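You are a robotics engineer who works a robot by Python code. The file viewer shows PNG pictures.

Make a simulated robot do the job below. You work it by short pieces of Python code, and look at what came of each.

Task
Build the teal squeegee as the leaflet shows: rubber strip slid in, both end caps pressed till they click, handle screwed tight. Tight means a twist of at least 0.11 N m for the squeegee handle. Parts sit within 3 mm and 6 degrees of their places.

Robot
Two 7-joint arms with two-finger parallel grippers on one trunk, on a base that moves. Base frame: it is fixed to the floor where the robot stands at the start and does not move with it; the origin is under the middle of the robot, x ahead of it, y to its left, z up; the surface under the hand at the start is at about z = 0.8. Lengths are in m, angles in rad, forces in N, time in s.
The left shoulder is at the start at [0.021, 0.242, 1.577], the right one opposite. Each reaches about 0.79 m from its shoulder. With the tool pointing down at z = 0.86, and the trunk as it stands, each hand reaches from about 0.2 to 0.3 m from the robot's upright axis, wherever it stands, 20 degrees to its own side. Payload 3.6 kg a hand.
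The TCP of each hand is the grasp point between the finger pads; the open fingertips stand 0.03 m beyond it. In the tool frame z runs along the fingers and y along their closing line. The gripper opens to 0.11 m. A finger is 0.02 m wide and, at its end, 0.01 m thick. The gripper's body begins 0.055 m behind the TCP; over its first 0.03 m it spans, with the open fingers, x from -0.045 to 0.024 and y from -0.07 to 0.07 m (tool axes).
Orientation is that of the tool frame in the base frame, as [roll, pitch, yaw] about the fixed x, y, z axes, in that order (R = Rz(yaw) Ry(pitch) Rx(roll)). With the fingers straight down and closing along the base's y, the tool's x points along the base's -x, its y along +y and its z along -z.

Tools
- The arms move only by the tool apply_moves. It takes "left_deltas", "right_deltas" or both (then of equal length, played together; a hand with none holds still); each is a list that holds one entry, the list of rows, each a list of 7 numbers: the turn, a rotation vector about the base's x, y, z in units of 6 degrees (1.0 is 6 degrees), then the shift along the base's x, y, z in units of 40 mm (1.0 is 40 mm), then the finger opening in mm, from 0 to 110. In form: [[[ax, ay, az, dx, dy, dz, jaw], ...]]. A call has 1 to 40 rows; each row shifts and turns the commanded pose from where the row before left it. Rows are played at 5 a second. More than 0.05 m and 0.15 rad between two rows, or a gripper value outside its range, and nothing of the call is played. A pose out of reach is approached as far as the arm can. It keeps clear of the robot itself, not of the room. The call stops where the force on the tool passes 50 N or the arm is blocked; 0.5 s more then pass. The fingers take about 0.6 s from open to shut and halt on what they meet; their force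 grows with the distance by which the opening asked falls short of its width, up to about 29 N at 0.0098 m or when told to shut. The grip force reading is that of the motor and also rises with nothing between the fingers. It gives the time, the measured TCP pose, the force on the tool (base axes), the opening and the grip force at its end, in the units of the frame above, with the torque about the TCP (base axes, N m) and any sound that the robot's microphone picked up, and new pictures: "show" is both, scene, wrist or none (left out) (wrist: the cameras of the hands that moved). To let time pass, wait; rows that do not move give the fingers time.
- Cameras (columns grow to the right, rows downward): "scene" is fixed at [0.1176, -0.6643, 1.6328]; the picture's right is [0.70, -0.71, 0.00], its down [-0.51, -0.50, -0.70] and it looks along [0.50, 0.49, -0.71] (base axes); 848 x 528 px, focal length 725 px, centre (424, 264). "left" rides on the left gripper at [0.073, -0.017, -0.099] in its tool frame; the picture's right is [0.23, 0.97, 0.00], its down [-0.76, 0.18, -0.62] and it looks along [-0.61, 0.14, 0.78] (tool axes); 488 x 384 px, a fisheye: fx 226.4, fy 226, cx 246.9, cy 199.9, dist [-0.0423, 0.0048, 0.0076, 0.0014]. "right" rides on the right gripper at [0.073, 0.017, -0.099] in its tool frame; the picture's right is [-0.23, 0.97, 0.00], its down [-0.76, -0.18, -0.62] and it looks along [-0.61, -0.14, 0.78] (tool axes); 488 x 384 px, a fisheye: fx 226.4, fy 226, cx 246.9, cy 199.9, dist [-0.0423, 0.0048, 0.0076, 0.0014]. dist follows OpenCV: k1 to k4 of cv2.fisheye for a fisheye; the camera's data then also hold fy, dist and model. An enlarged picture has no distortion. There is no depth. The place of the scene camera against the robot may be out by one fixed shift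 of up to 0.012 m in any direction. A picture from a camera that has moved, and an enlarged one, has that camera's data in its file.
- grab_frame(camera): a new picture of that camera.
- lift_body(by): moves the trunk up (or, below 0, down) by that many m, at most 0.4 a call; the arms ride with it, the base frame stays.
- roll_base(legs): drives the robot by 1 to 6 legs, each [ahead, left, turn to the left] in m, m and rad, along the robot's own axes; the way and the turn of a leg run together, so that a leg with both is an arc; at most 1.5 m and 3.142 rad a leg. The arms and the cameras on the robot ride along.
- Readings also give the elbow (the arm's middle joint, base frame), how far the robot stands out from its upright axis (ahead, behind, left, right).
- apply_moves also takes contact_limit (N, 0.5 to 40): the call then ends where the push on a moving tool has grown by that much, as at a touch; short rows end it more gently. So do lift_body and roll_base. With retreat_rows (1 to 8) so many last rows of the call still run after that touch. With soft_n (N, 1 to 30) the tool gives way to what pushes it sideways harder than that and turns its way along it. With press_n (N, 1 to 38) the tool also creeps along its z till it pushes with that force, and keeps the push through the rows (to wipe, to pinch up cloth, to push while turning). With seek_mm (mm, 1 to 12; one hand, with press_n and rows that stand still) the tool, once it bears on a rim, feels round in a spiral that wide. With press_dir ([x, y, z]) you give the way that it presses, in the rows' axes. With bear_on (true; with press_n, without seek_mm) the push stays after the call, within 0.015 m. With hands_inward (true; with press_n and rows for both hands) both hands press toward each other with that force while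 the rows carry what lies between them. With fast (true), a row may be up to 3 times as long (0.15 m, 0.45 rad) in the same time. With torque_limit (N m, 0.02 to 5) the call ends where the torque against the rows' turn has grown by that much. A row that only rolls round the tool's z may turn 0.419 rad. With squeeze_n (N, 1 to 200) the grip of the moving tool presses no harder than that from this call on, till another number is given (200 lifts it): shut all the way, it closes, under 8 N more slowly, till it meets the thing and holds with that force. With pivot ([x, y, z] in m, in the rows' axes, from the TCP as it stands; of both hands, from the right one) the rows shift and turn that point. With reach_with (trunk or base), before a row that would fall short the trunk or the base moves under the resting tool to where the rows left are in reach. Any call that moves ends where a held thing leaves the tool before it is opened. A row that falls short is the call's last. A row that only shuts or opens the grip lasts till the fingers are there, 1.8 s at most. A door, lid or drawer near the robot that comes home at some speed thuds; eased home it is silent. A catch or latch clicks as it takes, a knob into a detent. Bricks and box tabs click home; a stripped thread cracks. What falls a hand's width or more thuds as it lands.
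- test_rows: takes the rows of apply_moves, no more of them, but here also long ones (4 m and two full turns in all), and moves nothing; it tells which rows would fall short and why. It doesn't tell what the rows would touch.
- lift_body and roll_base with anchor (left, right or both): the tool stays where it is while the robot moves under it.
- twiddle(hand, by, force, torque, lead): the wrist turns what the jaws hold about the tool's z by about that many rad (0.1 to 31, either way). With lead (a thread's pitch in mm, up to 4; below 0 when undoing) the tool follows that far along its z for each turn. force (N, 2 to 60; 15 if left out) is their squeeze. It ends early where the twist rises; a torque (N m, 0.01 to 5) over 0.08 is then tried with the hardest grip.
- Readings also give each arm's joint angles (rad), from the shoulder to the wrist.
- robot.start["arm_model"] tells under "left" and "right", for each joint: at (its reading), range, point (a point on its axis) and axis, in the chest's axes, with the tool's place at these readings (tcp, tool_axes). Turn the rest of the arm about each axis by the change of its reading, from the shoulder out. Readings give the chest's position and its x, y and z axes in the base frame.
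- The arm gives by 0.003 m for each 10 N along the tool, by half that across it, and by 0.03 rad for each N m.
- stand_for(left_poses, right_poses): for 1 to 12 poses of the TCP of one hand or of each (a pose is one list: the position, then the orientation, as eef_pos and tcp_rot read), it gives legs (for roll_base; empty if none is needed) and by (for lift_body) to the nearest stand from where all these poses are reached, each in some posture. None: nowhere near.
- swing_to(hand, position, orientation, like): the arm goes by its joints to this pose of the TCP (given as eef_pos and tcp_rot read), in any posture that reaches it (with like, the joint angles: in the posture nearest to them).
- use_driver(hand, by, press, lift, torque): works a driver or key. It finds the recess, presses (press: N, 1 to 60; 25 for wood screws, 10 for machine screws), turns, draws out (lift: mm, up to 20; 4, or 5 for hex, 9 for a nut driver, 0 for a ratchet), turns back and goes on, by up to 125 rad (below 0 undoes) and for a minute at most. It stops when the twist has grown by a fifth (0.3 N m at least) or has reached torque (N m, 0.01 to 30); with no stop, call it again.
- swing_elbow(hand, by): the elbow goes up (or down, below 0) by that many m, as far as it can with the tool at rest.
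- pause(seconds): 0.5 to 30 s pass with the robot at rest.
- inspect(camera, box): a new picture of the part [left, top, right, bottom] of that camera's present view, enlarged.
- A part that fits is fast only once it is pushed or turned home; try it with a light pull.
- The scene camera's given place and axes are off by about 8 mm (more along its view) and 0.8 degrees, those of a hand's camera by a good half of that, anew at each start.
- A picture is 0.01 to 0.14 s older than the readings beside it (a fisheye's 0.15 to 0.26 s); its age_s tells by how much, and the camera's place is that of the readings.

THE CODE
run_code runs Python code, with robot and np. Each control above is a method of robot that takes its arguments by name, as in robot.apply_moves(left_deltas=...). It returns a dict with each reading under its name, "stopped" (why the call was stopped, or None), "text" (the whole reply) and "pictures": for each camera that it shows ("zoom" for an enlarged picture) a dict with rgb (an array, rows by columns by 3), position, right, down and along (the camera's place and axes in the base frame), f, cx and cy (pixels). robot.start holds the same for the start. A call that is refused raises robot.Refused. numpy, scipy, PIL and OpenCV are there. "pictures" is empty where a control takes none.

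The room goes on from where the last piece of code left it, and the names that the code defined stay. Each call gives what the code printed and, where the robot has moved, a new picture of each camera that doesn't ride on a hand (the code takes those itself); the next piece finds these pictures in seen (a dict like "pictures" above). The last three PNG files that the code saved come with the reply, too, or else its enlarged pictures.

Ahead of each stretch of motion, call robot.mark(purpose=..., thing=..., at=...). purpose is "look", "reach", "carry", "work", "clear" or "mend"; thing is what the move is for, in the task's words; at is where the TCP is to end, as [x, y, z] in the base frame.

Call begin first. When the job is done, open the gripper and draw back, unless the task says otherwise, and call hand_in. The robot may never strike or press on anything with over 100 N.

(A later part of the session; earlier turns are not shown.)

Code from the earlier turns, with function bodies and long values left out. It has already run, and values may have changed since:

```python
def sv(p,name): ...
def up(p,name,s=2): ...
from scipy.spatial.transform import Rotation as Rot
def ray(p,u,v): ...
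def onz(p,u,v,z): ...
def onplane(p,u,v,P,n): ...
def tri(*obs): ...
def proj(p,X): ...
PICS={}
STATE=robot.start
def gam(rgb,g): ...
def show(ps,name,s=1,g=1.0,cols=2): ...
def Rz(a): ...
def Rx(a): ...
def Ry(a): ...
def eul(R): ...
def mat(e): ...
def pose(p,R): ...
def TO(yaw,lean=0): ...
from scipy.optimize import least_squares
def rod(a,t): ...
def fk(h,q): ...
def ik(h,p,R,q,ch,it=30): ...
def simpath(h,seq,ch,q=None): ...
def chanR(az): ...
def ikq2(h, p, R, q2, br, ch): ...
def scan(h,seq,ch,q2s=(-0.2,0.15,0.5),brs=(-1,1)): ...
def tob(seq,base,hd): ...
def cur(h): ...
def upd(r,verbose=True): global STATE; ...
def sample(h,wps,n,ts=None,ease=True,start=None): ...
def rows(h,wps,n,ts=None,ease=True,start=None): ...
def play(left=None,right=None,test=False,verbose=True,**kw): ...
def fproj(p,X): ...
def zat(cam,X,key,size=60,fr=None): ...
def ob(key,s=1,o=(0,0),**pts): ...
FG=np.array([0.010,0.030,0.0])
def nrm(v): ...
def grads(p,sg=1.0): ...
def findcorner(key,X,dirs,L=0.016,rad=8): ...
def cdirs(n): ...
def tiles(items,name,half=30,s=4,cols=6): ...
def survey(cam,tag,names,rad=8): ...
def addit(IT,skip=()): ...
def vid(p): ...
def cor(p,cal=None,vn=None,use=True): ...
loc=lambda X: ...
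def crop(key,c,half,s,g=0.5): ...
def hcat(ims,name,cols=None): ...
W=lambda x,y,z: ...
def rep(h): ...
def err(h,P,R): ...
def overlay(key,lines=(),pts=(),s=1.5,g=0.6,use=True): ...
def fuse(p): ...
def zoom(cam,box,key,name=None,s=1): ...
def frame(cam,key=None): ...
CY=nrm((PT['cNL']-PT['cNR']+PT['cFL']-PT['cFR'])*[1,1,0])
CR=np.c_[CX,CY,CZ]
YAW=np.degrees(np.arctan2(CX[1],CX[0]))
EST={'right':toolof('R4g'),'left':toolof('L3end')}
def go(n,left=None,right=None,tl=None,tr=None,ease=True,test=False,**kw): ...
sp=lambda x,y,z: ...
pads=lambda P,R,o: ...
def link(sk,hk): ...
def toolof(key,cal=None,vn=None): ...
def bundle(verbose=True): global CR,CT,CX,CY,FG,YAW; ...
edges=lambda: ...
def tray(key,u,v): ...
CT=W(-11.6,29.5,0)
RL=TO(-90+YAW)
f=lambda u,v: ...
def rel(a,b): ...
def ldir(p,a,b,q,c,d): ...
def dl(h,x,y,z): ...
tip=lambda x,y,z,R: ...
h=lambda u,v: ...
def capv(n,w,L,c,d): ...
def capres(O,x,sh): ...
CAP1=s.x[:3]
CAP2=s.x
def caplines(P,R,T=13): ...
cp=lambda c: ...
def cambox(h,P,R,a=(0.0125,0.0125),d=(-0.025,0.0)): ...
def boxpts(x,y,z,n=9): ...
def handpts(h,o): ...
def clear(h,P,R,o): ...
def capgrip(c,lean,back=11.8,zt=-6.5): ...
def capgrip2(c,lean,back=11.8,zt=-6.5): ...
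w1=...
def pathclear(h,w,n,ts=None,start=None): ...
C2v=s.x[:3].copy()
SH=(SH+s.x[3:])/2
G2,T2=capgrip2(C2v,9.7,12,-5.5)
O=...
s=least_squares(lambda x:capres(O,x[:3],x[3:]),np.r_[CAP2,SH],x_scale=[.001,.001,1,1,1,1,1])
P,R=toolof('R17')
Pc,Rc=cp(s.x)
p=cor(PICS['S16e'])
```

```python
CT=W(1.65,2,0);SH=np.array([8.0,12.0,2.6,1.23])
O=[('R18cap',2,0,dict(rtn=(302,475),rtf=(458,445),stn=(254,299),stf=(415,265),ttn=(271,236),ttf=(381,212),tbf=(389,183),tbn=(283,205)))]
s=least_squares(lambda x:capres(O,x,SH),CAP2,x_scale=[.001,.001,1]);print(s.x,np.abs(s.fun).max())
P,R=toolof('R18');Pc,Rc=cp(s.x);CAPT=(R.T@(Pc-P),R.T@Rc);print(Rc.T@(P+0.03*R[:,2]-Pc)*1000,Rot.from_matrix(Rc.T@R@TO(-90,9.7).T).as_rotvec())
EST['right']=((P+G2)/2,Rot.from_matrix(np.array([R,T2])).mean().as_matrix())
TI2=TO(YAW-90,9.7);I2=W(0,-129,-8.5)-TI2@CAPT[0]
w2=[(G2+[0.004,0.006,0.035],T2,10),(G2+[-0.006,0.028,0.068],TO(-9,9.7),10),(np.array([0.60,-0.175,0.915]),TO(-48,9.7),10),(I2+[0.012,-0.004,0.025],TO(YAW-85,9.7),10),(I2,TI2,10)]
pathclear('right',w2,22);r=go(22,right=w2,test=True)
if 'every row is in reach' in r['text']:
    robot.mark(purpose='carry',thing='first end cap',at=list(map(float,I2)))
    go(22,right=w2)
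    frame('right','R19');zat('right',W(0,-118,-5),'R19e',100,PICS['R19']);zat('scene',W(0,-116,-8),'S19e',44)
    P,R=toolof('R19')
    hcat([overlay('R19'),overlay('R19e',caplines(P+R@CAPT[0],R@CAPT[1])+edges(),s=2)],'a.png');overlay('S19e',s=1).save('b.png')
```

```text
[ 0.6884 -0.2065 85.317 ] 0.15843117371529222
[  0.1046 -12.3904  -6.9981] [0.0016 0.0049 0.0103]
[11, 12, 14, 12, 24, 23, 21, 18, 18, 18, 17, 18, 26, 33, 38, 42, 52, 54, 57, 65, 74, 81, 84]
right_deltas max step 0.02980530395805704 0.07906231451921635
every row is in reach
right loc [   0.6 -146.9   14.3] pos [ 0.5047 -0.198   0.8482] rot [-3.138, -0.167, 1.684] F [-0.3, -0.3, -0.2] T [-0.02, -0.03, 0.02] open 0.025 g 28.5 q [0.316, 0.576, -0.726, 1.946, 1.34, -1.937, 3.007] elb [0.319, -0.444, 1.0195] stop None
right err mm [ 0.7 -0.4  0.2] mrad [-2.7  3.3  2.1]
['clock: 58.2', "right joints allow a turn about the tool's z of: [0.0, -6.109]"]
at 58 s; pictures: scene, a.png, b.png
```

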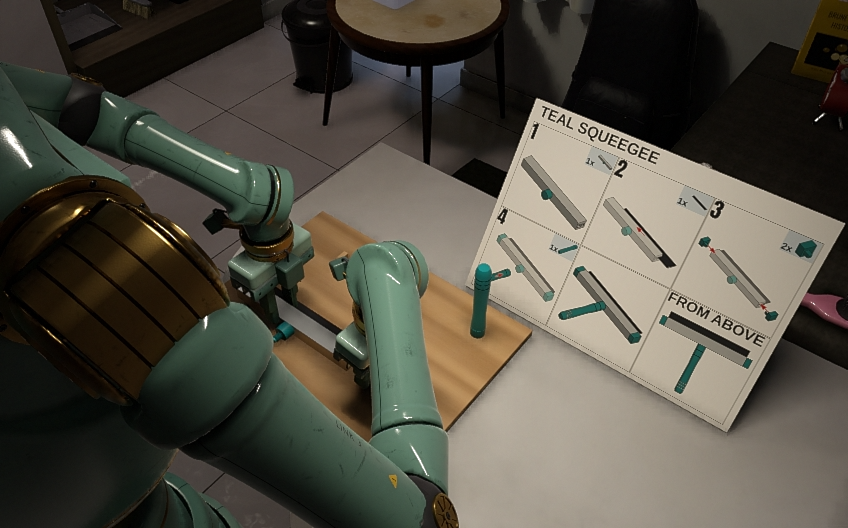

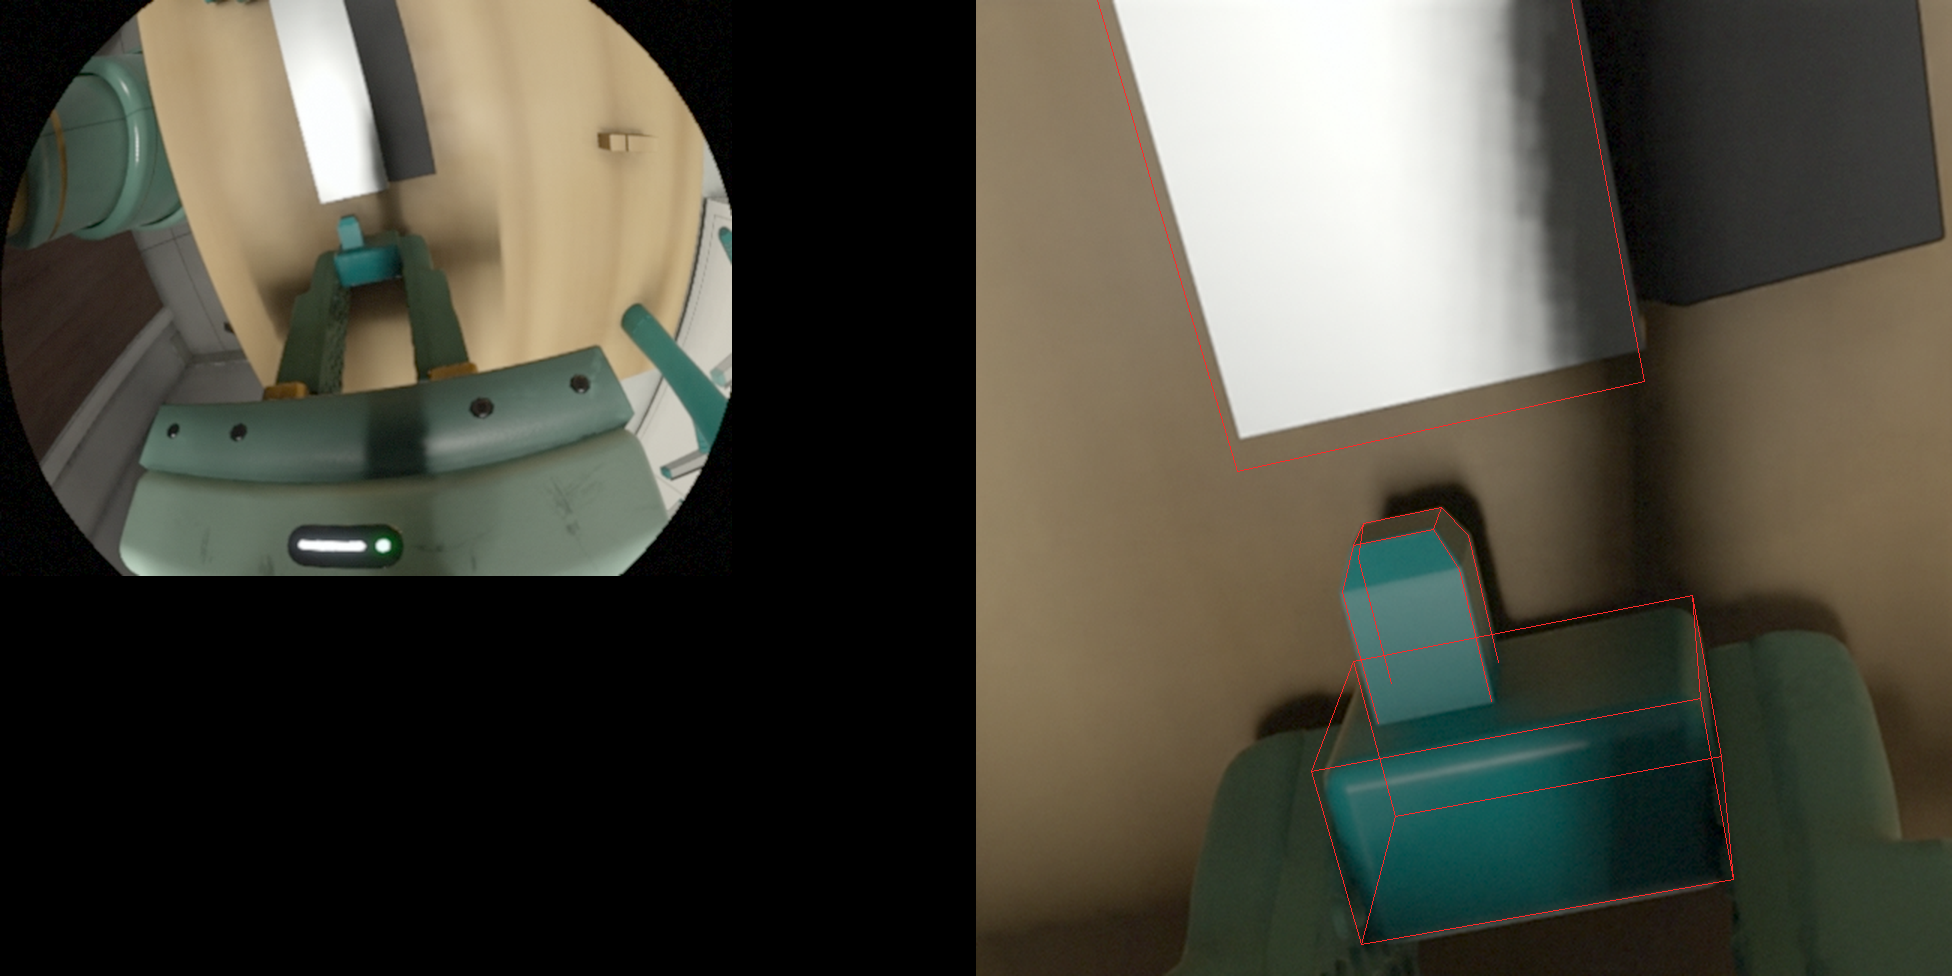

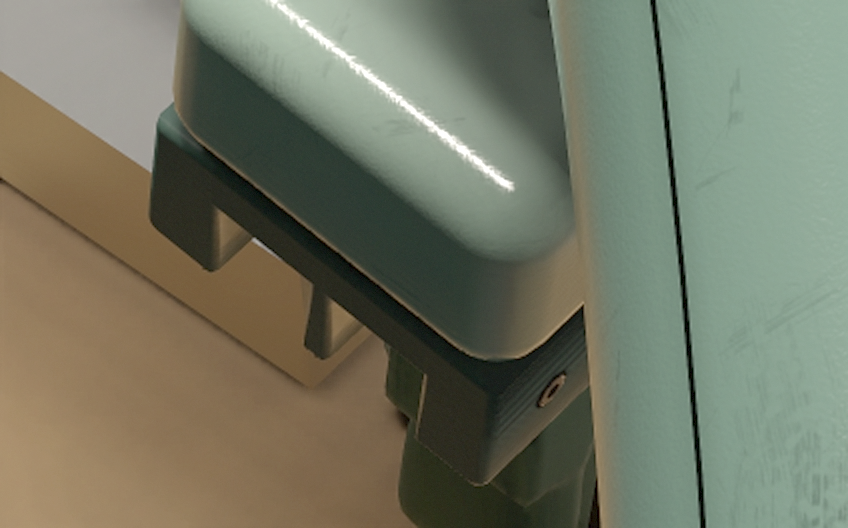

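```python
p=cor(PICS['R19e']);h=lambda u,v:((u-976)/2,v/2);P,R=toolof('R19')
for dz in(0,-1):
    a=loc(onz(p,*h(1240,439),CT[2]+dz/1000));b=loc(onz(p,*h(1646,349),CT[2]+dz/1000));c=loc(onz(p,*h(1113,0),CT[2]+dz/1000));print(dz,a,b,c)
capl=loc(P+R@CAPT[0]);print('cap',capl,'peg dir',CR.T@R@CAPT[1][:,1])
d=np.array([(a[0]+b[0])/2-capl[0],a[1]-capl[1],-11.6-capl[2]]);print(d)
HOME2=dl('right',*d)
w=[(HOME2-CY*0.0135,TI2,10),(HOME2,TI2,10)]
r=go(10,right=w,tr=[0.3,1],ease=False,test=True)
if 'every row is in reach' in r['text'] and abs(d[0])<2:
    robot.mark(purpose='work',thing='first end cap',at=list(map(float,HOME2)))
    go(10,right=w,tr=[0.3,1],ease=False,contact_limit=10);rep('left')
    frame('right','R20');zat('right',W(0,-112,-5),'R20e',100,PICS['R20']);zat('scene',W(0,-116,-8),'S20e',44)
    overlay('R20e',s=2).save('a.png');overlay('S20e',s=1).save('b.png')
```

```text
0 [ -12.2 -108.1    0. ] [  13.5 -108.1    0. ] [-12.1 -83.2   0. ]
-1 [ -12.5 -108.3   -1. ] [  13.4 -108.3   -1. ] [-12.4 -83.2  -1. ]
cap [  -0.2 -129.4   -7.9] peg dir [ 0.0079  1.     -0.0028]
[ 0.65 21.1  -3.7 ]
right_deltas max step 0.003171716311539977 0.0
every row is in reach
right loc [   0.8 -127.9   10.2] pos [ 0.5028 -0.1791  0.8441] rot [-3.138, -0.166, 1.686] F [1.3, -3.3, 4.4] T [-0.02, 0.03, -0.01] open 0.025 g 28.4 q [0.284, 0.471, -0.681, 1.92, 1.3, -2.021, 3.014] elb [0.3076, -0.4235, 1.0038] stop None
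right err mm [ 0.5 -2.5 -0.2] mrad [-3.7  3.1  4.1]
['clock: 60.5', "right joints allow a turn about the tool's z of: [0.349, -6.109]"]
left loc [ 0.7 26.8 20.6] pos [ 0.4854 -0.0254  0.8545] rot [-3.138, 0.006, 1.683] F [-0.3, 1.1, 1.2] T [-0.08, 0.0, -0.01] open 0.0252 g 29.0 q [0.939, 0.253, -1.527, 1.688, 1.454, -1.826, 0.452] elb [0.3998, 0.2492, 1.0795] stop None
at 61 s; pictures: scene, a.png, b.png
```

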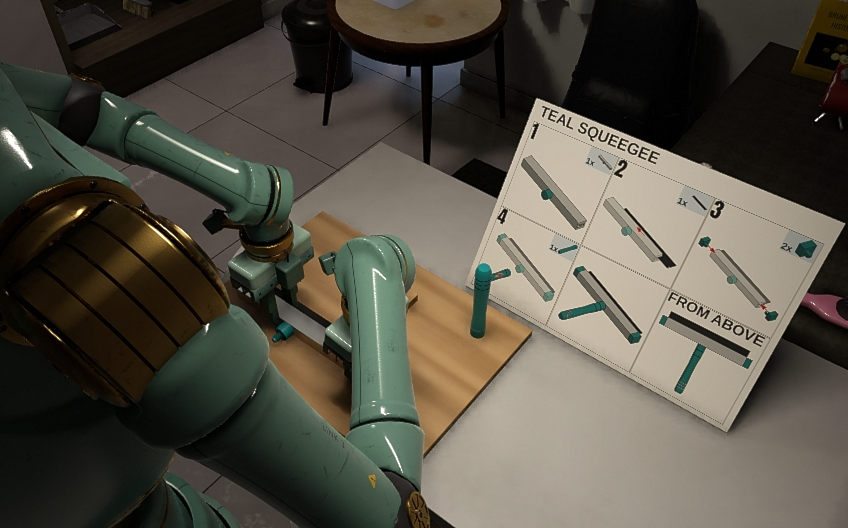

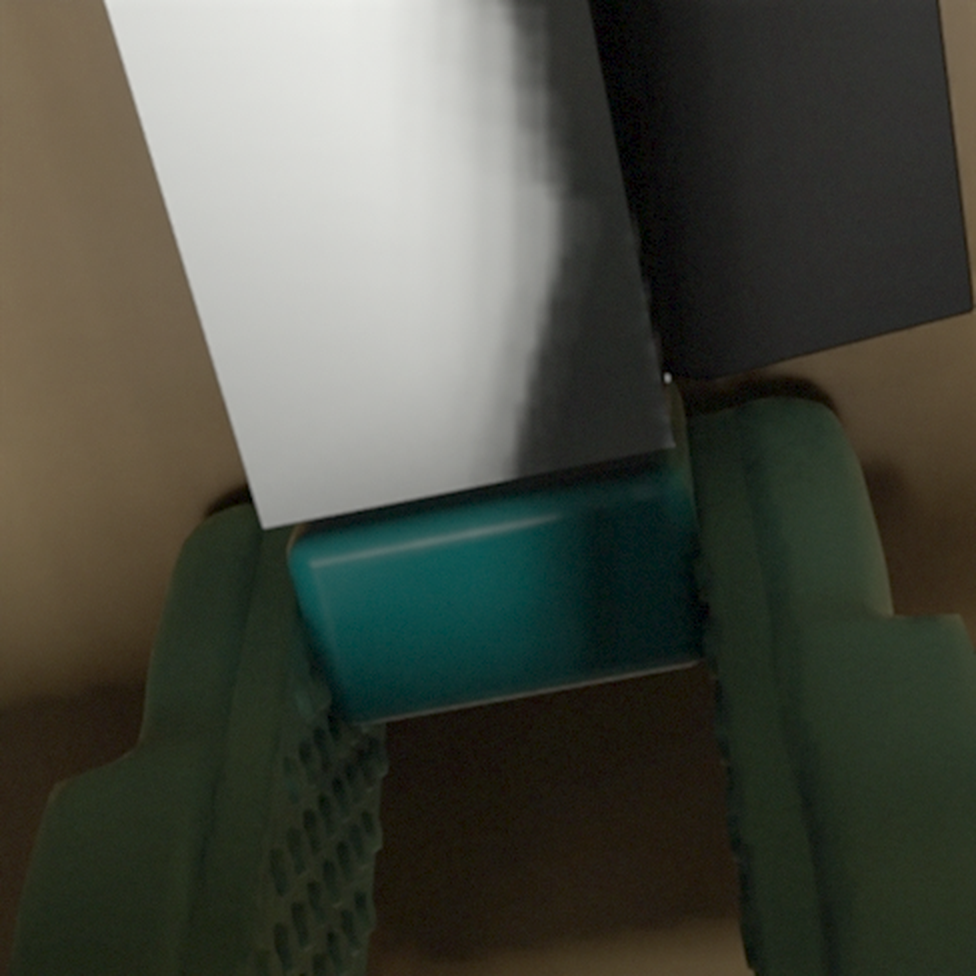

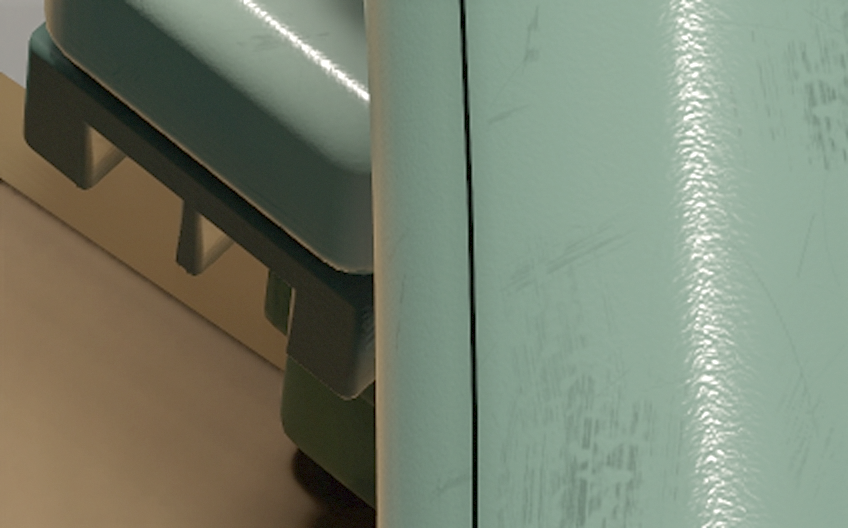

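```python
w=[(dl('right',-0.6,1.5,1.1),TI2,10),(dl('right',-0.6,9,1.1),TI2,10)]
go(8,right=w,tr=[0.25,1],ease=False,contact_limit=20);rep('left')
frame('right','R21');zat('right',W(0,-112,-5),'R21e',100,PICS['R21']);frame('left','L21');zat('left',W(12,105,-5),'L21e',80,PICS['L21'])
hcat([overlay('R21e'),overlay('L21e')],'a.png')
```

```text
right loc [   1.9 -123.7   11.9] pos [ 0.5034 -0.1748  0.8458] rot [-3.14, -0.157, 1.686] F [0.3, -14.5, 4.6] T [-0.01, 0.02, 0.07] open 0.025 g 29.0 q [0.262, 0.426, -0.648, 1.916, 1.281, -2.068, 3.012] elb [0.3048, -0.4078, 1.0018] stop None
right err mm [ 2.7 -7.1  0.4] mrad [-12.4   0.2   3.8]
['clock: 62.6', "right joints allow a turn about the tool's z of: [0.175, -6.109]", 'heard: snap']
left loc [ 0.8 30.1 21.9] pos [ 0.4851 -0.0221  0.8558] rot [-3.139, -0.004, 1.682] F [-1.5, 12.2, 3.2] T [0.1, 0.01, 0.05] open 0.0252 g 29.1 q [0.942, 0.255, -1.529, 1.688, 1.459, -1.834, 0.457] elb [0.3971, 0.2474, 1.0827] stop None
at 63 s; pictures: scene, a.png
```

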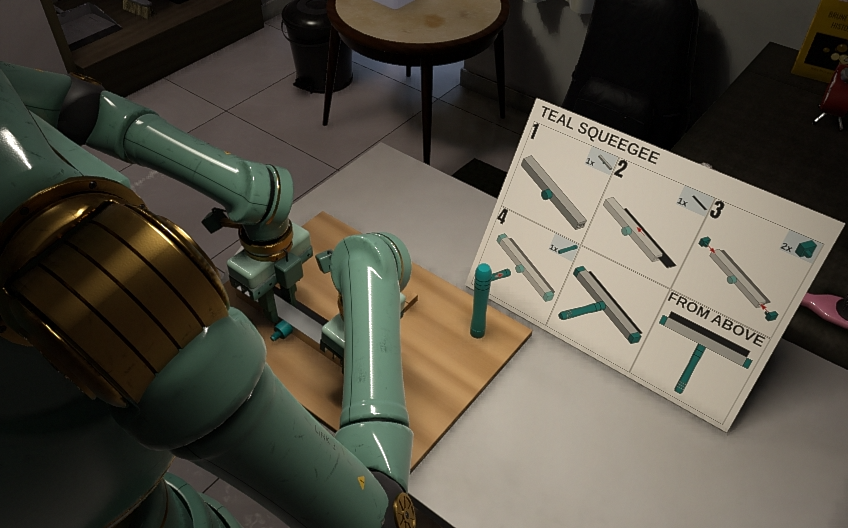

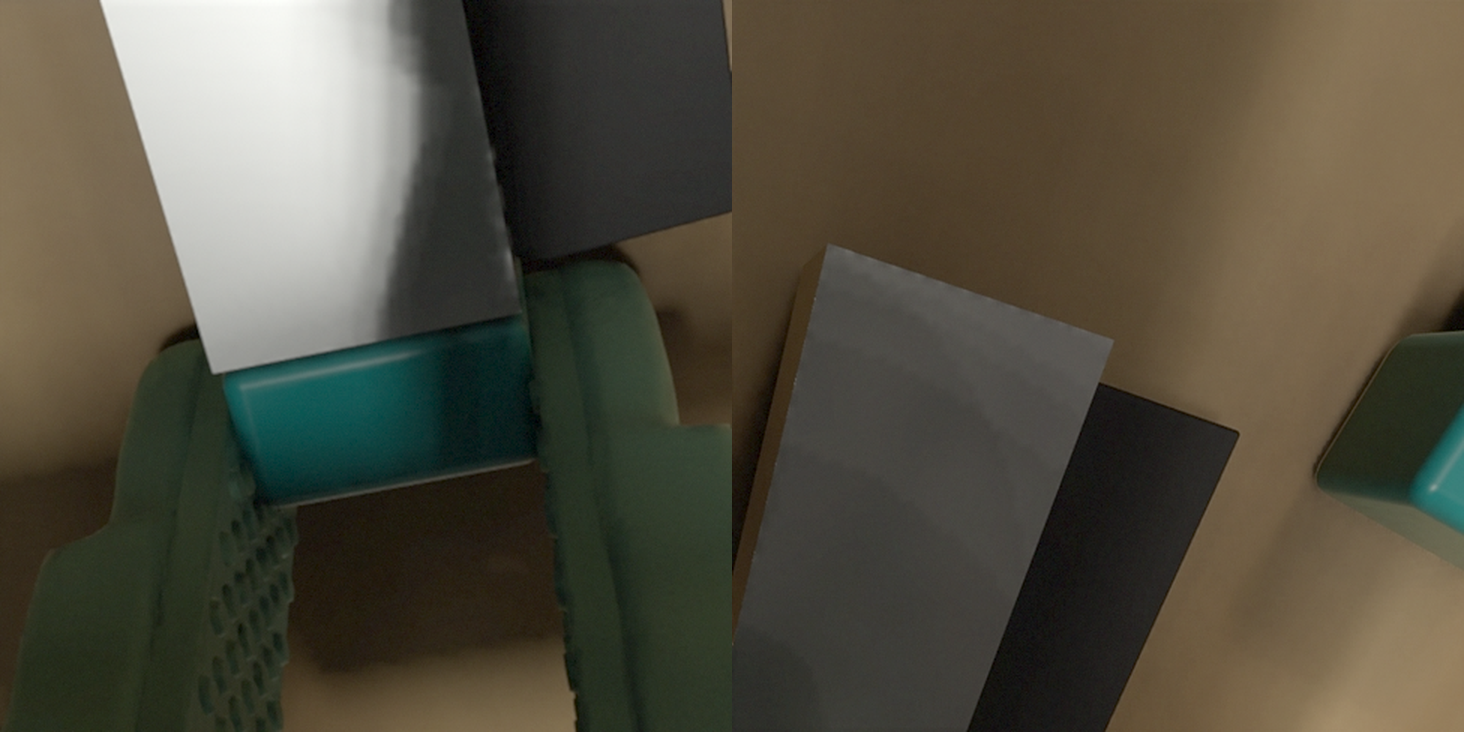

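```python
go(4,right=[(dl('right',0,-11,0.3),TI2,10)],ease=False);rep('left')
frame('right','R22');zat('right',W(0,-112,-5),'R22e',100,PICS['R22']);frame('left','L22');zat('left',W(12,105,-5),'L22e',80,PICS['L22'])
hcat([overlay('R22e'),overlay('L22e')],'a.png');print(STATE['chest position'],STATE['chest axes'])
```

```text
right loc [  -0.6 -127.8   11.9] pos [ 0.5014 -0.1792  0.8458] rot [-3.138, -0.17, 1.684] F [1.5, 2.1, -0.6] T [-0.01, -0.03, -0.06] open 0.025 g 29.1 q [0.253, 0.442, -0.637, 1.927, 1.29, -2.054, 3.002] elb [0.303, -0.4165, 1.0027] stop None
right err mm [-0.6 -0.6  0.1] mrad [0.3 3.6 2.1]
['clock: 63.7', "right joints allow a turn about the tool's z of: [0.349, -6.109]"]
left loc [ 1.  26.  21.5] pos [ 0.4858 -0.0261  0.8554] rot [-3.135, 0.003, 1.679] F [-0.6, 0.0, 0.2] T [0.16, 0.0, -0.02] open 0.0252 g 29.0 q [0.942, 0.246, -1.531, 1.684, 1.459, -1.833, 0.457] elb [0.3986, 0.2471, 1.0836] stop None
[0.1733, -0.0656, 1.2822] [[0.9919, 0.1013, -0.0764], [-0.1016, 0.9948, 0.0001], [0.076, 0.0076, 0.9971]]
at 64 s; pictures: scene, a.png
```

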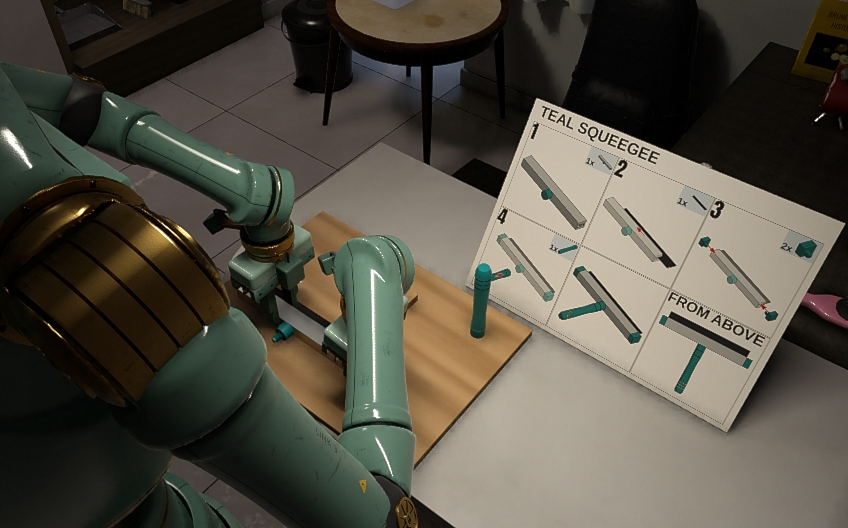

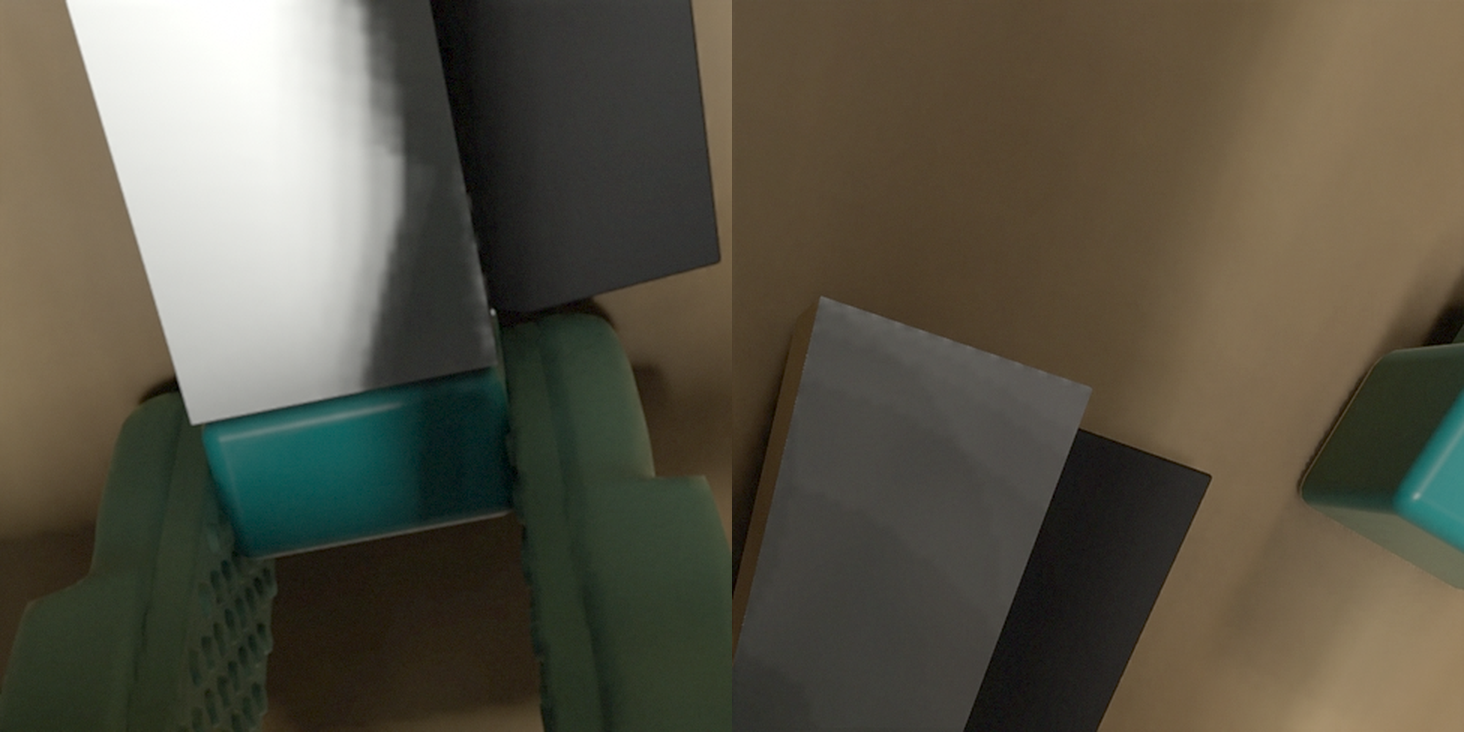

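```python
from scipy.spatial import cKDTree
# channel frame (origin: its centre) in the left tool frame
P,R=toolof('L22');p=cor(PICS['L22e']);a=onz(p,(820-732)/1.5,296/1.5,CT[2]);b=onz(p,(1092-732)/1.5,388/1.5,CT[2]);print(loc(a),loc(b),loc(P))
print(tray('L9cL',175/1.5,387/1.5)[1],tray('L22e',(820-732)/1.5,296/1.5)[1])
EST['left']=(W(0.3,26,21.9),RL);CHT=(RL.T@(W(0.3,0,-11)-EST['left'][0]),RL.T@CR)
def lpose(c,C): R=C@CHT[1].T;return np.array(c)-R@CHT[0],R
def chanO(s,az=-60): return Rz(YAW+s*(az+180-YAW))@Ry(90*s)
print(chanO(1)-chanR(-60))
cF=np.array([0.585,0.16,0.99]);CF=chanO(1);PLf,RLf=lpose(cF,CF);PL0=EST['left'][0]
CAP1[1]-=0.0008
G1,T1=capgrip(CAP1,35,10.6,-2.3);print(clear('right',G1,T1,0.038))
N=38
wl=[(PL0,RL,10),(PL0+[0.003,0.012,0.04],chanO(0.04)@CHT[1].T,10)]+[(PL0+[0.003,0.012,0.04]+(PLf-PL0-[0.003,0.012,0.04])*s,chanO(0.04+0.96*s)@CHT[1].T,10) for s in(0.25,0.5,0.75,1)]+[(PLf,RLf,10)]
tl=np.array([4,8,14,20,26,32,38])/N
wr=[(dl('right',0,-1,0),TI2,38),(dl('right',3,-24,20),TO(YAW-82,9),42),(np.array([0.52,-0.19,0.905]),TO(-36,3),42),(np.array([0.53,-0.13,0.925]),TO(12,-7),42),(np.array([0.535,-0.04,0.92]),TO(60,-21),42),(G1+[0,-0.012,0.032],T1,42)]
tr=np.array([2,5,13,21,29,38])/N
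CHP=np.concatenate([boxpts((-.013,.013),(-.124,.11),(-.011,.011)),boxpts((.013,.034),(-.11,.11),(-.002,.002)),boxpts((-.047,-.013),(-.011,.011),(-.011,.011))])
def pair(wl,tl,wr,tr,n,ease=False,sl=None,sr=None):
    A=sample('left',wl,n,tl,ease,sl or EST['left']);B=sample('right',wr,n,tr,ease,sr or EST['right'])
    L=np.concatenate(list(handpts('left',0.026).values())+[CHT[0]+CHP@CHT[1].T])[::3];out=[];low=[]
    for i in range(n+1):
        Rr=np.concatenate(list(handpts('right',max(B[2][i],25)/1000).values()))[::5]
        XL=A[0][i]+A[1][i].apply(L);out.append(round(cKDTree(XL).query(B[0][i]+B[1][i].apply(Rr))[0].min()*1000));low.append(round((XL[:,2].min()-CT[2]+0.022)*1000))
    print('hand gap',out);print('left lowest',low)
pair(wl,tl,wr,tr,N);pathclear('right',wr,N,tr)
go(N,left=wl,right=wr,tl=tl,tr=tr,ease=False,test=True)
FL=Rx(180);Pc,Rc=cp(CAP1);CAPT1=(T1.T@(Pc-G1),T1.T@Rc)
def rpose(gap): R=CF@FL@CAPT1[1].T;return cF+CF@[0,0.110+gap,0]-R@CAPT1[0],R
go(40,left=wl+[wl[-1]],tl=np.r_[tl*0.6,1],right=wr+[(G1,T1,42),(G1+[0,-0.03,0.07],T1,10),(*rpose(0.03),10),(*rpose(-0.01),10)],tr=np.r_[tr*0.6,0.65,0.7,0.95,1],ease=False,test=True)
```

```text
[-12.7 110.1   0. ] [ 13.3 110.    0. ] [ 0.2 25.8 21.2]
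[0.0918 0.0841 0.9922] [0.0922 0.0852 0.9921]
[[-0. -0.  0.]
 [ 0.  0.  0.]
 [ 0.  0.  0.]]
{'rail': (214, 133, 65), 'bump': (266, 178, 92), 'cam': (194, 200, 60), 'ring': (177, 178, 93), 'fing': (255, 125, 2)}
hand gap [1, 1, 5, 6, 10, 14, 13, 14, 15, 16, 17, 23, 36, 49, 62, 71, 81, 91, 97, 95, 92, 90, 90, 93, 96, 102, 108, 104, 101, 99, 98, 96, 89, 83, 78, 73, 69, 67, 66]
left lowest [0, 0, 0, 0, 0, 5, 17, 30, 40, 44, 47, 51, 55, 58, 61, 63, 66, 69, 73, 77, 82, 85, 89, 93, 98, 104, 110, 115, 117, 118, 119, 118, 116, 116, 116, 116, 116, 116, 116]
[91, 91, 90, 90, 87, 82, 79, 79, 81, 85, 90, 91, 90, 91, 94, 98, 101, 103, 108, 114, 113, 114, 116, 121, 129, 139, 145, 149, 155, 161, 166, 170, 174, 179, 185, 190, 187, 185, 183]
left_deltas max step 0.01396594765377903 0.10080956258081579
right_deltas max step 0.01371611232792451 0.10882947605412757
every row is in reach
left_deltas max step 0.01919165907253453 0.15961514075295802
right_deltas max step 0.041412971194672424 0.181789615742676
every row is in reach
at 64 s; pictures: scene
```

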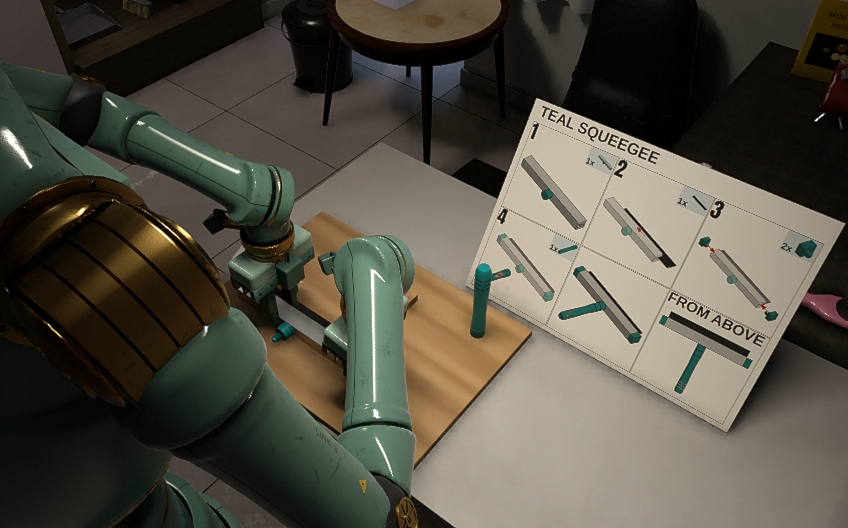

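```python
AZ=-65
def chanO(s): return Rz(YAW+s*(AZ+180-YAW))@Ry(90*s)
CF=chanO(1);PLf,RLf=lpose(cF,CF);LEAN=28
G1,T1=capgrip(CAP1,LEAN,10.9,-3.5);CAPT1=(T1.T@(Pc-G1),T1.T@Rc)
wl=[(PL0,RL,10),(PL0+[0.003,0.012,0.04],chanO(0.04)@CHT[1].T,10)]+[(PL0+[0.003,0.012,0.04]+(PLf-PL0-[0.003,0.012,0.04])*s,chanO(0.04+0.96*s)@CHT[1].T,10) for s in(0.25,0.5,0.75,1)]+[(PLf,RLf,10)]
wr=wr[:4]+[(np.array([0.535,-0.04,0.92]),TO(58,-18),42),(G1+[0,-0.012,0.032],T1,42)]
r=go(40,left=wl+[wl[-1]],tl=np.r_[tl*0.6,1],right=wr+[(G1,T1,42),(G1+[0,-0.03,0.07],T1,10),(*rpose(0.03),10),(*rpose(-0.01),10)],tr=np.r_[tr*0.6,0.65,0.7,0.95,1],ease=False,test=True)
if 'every row is in reach' in r['text']:
    robot.mark(purpose='reach',thing='second end cap',at=list(map(float,G1)))
    go(N,left=wl,right=wr,tl=tl,tr=tr,ease=False)
    frame('right','R23');zat('right',cp(CAP1)[0],'R23cap',60,PICS['R23']);frame('left','L23')
    def chanlines(P,R,y0=-110):
        V=lambda x,y,z:P+R@np.array([x,y,z])/1000
        return [[V(x,y,z) for y in np.linspace(y0,110,10)] for x in(-13,13) for z in(-11,11)]+[[V(-13,110,-11),V(13,110,-11),V(13,110,11),V(-13,110,11),V(-13,110,-11)],[V(-9.75,110,-4.5),V(-.75,110,-4.5),V(-.75,110,4.5),V(-9.75,110,4.5),V(-9.75,110,-4.5)]]
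    P,R=toolof('L23')
    hcat([overlay('R23'),overlay('R23cap',caplines(*cp(CAP1),13.7)),overlay('L23',chanlines(P+R@CHT[0],R@CHT[1]))],'a.png',2)
```

```text
left_deltas max step 0.019244760285484063 0.155356846372369
right_deltas max step 0.04138894937485918 0.18577463981142178
every row is in reach
left loc [ 86.2 223.8 155.7] pos [0.5484 0.1799 0.9896] rot [-1.569, -0.002, -2.7] F [0.2, 0.1, -1.4] T [0.03, 0.05, -0.01] open 0.0252 g 28.6 q [0.105, 0.712, -0.278, 1.644, 2.641, -1.145, 0.201] elb [0.1828, 0.3753, 1.0392] stop None
left err mm [ 0.9  1.1 -0.4] mrad [-2.5  1.   5.3]
right loc [56.1 85.  44.7] pos [0.534  0.0386 0.8786] rot [-3.141, 0.496, -1.586] F [0.2, 0.3, -0.1] T [0.0, 0.01, -0.02] open 0.0415 g 0.1 q [0.634, 0.145, -1.026, 1.562, 1.201, -1.525, 0.007] elb [0.3952, -0.3068, 1.024] stop None
right err mm [0.5 0.3 0.7] mrad [ 7.3 -0.6 -3. ]
['clock: 72.7', "left joints allow a turn about the tool's z of: [4.014, -2.967]", "right joints allow a turn about the tool's z of: [2.443, -3.142]"]
at 73 s; pictures: scene, a.png
```

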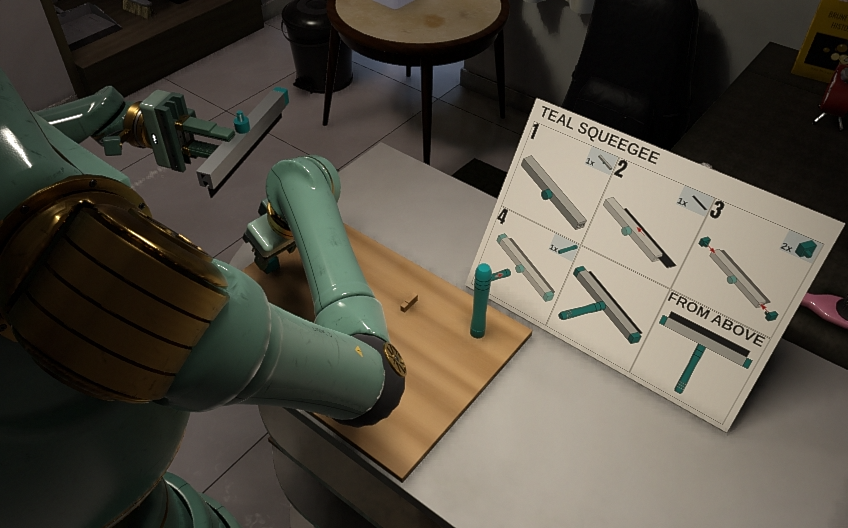

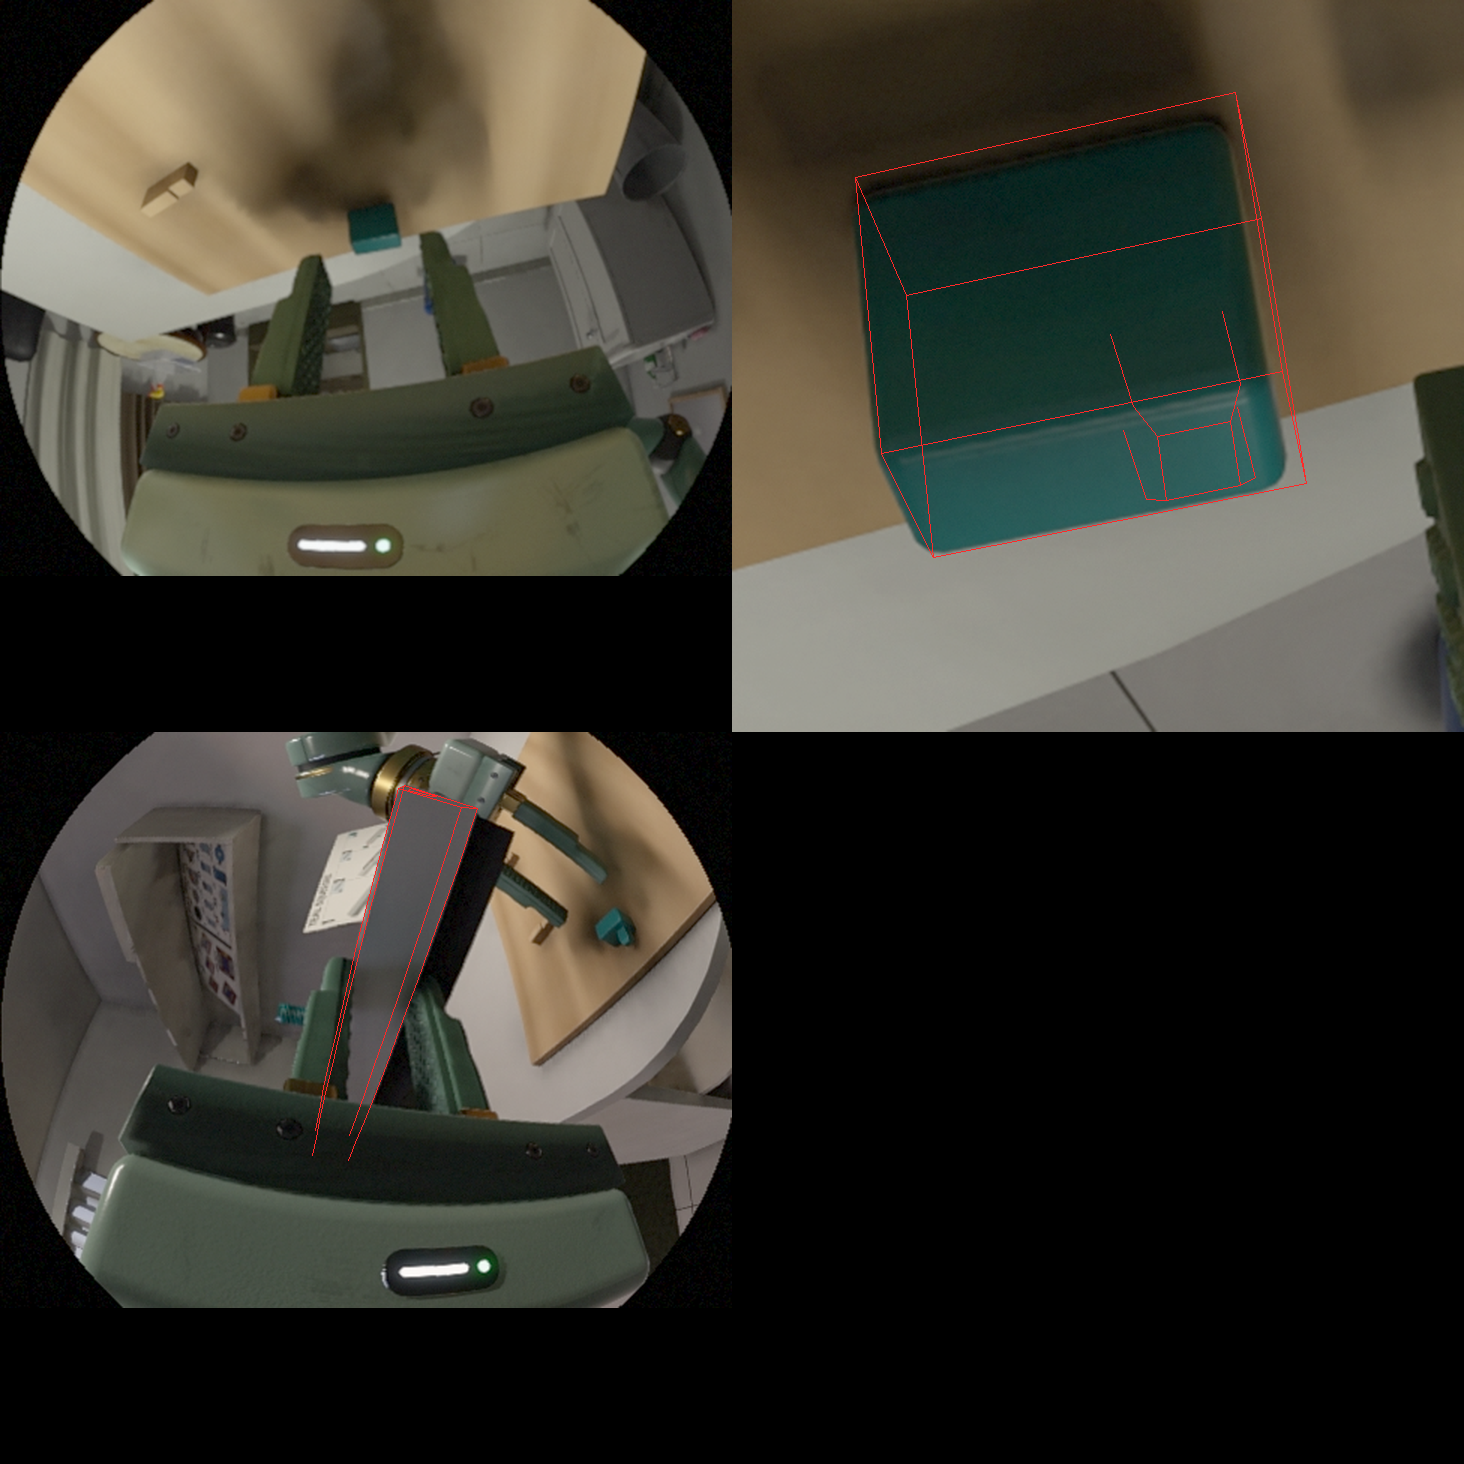

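```python
P,R=toolof('R23');EST['right']=((P+EST['right'][0])/2,Rot.from_matrix(np.array([R,T1])).mean().as_matrix())
G1c=G1+[0.0004,0.0004,0.0003]
go(6,right=[(G1c,T1,38)])
frame('right','R24');zat('right',cp(CAP1)[0],'R24cap',90,PICS['R24']);frame('left','L24');zat('left',cp(CAP1)[0],'L24cap',50,PICS['L24']);zat('scene',cp(CAP1)[0],'S24cap',44)
zat('scene',cF+CF@[0,0.11,0],'S24e',44)
hcat([overlay('R24cap',caplines(*cp(CAP1),13.7)),overlay('L24cap')],'a.png',2)
P,R=toolof('L24');hcat([overlay('S24cap',s=1),overlay('S24e',chanlines(P+R@CHT[0],R@CHT[1]),s=1)],'b.png',1)
```

```text
right loc [56.5 96.7 11. ] pos [0.5331 0.0503 0.8449] rot [-3.136, 0.489, -1.584] F [0.9, 0.6, -0.4] T [0.01, 0.02, -0.02] open 0.0385 g 0.1 q [0.613, 0.096, -1.049, 1.442, 1.129, -1.424, -0.075] elb [0.3887, -0.292, 1.0216] stop None
right err mm [-0.8 -0.4 -1.3] mrad [ 0.2 -4.9 -3.3]
['clock: 74.4', "right joints allow a turn about the tool's z of: [2.094, -3.142]"]
at 74 s; pictures: scene, a.png, b.png
```

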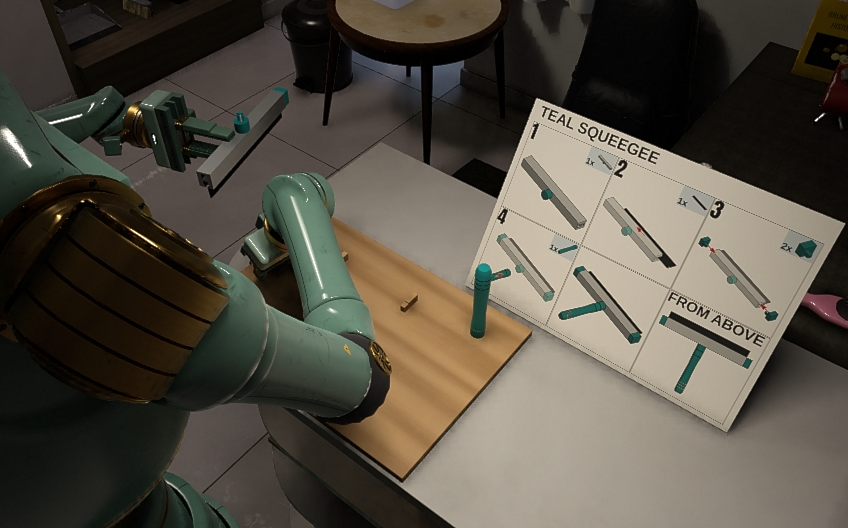

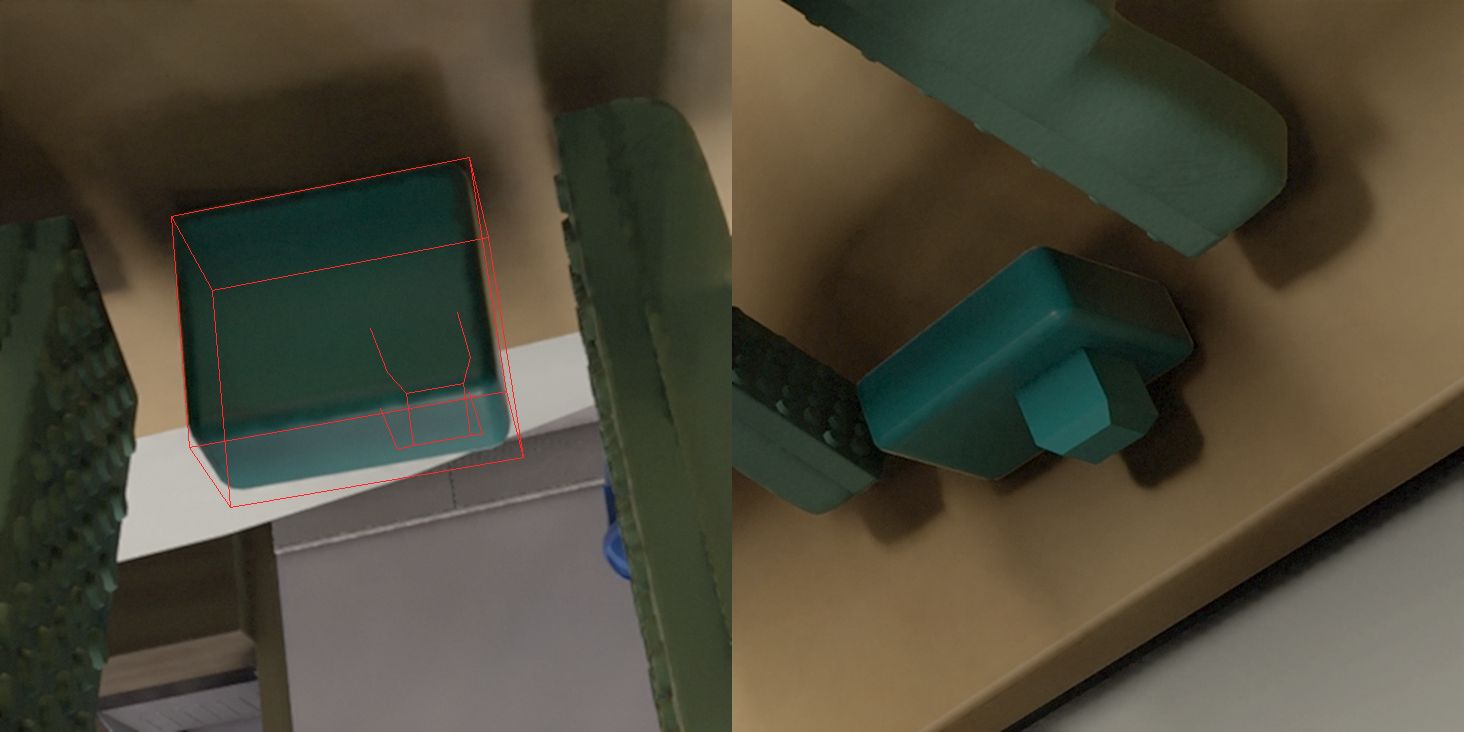

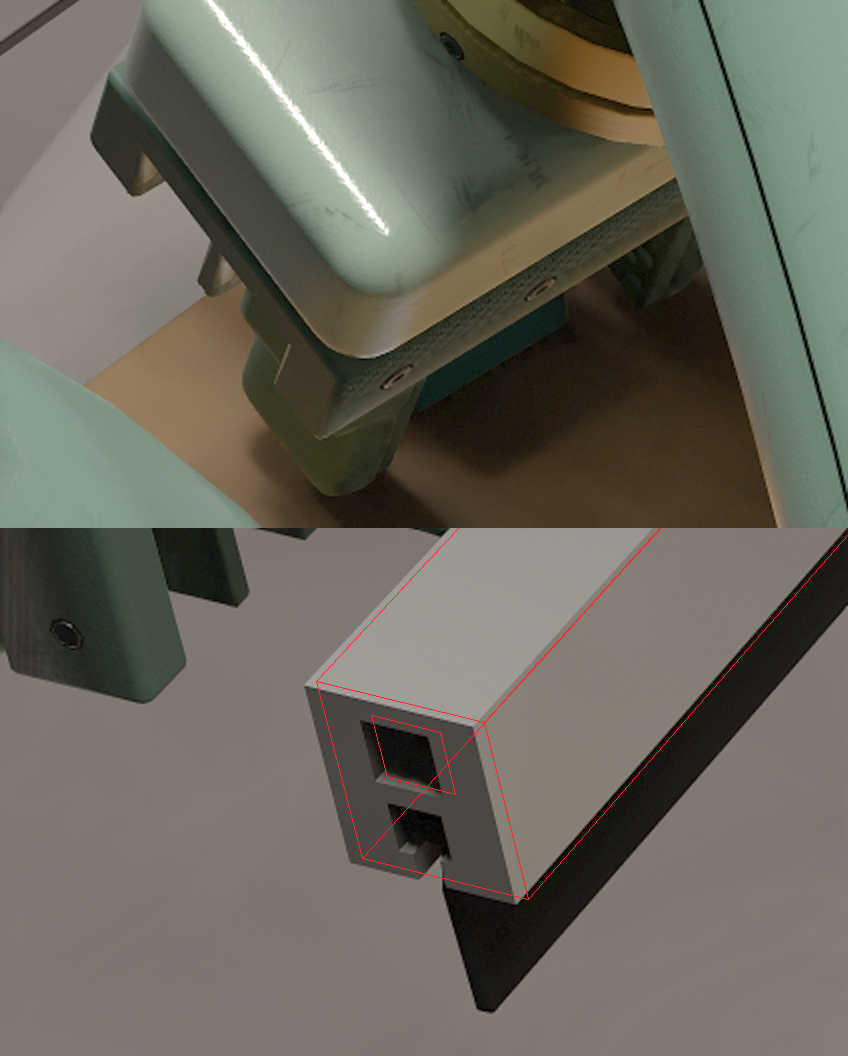

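```python
O=[('L24cap',1.5,732,dict(rtn=(1085,349),rtf=(1016,395),stn=(1108,398),stf=(1036,444),ttn=(1111,426),ttf=(1062,458),tbn=(1145,434),tbf=(1096,465),sbn=(1158,413)))]
s=least_squares(lambda x:capres(O,[x[0],x[1],CAP1[2]],SH),CAP1[:2],x_scale=[.001,.001]);print(s.x,np.abs(s.fun).max())
Pc,Rc=cp([*s.x,CAP1[2]]);p=cor(PICS['L24cap'])
print('front corner',Rc.T@(onplane(p,(1196-732)/1.5,258/1.5,Pc+Rc@[-0.0202,0,0],Rc[:,0])-Pc)*1000)
print('planned',cp(CAP1)[1].T@(G1+T1@[-FG[0],0.0202,FG[1]]-cp(CAP1)[0])*1000)
```

```text
[0.5351 0.0752] 0.6673446588244909
front corner [-20.2     -5.9569  -1.3984]
planned [-20.2     -2.1482   0.8079]
at 74 s; pictures: none, as the robot has not moved
```

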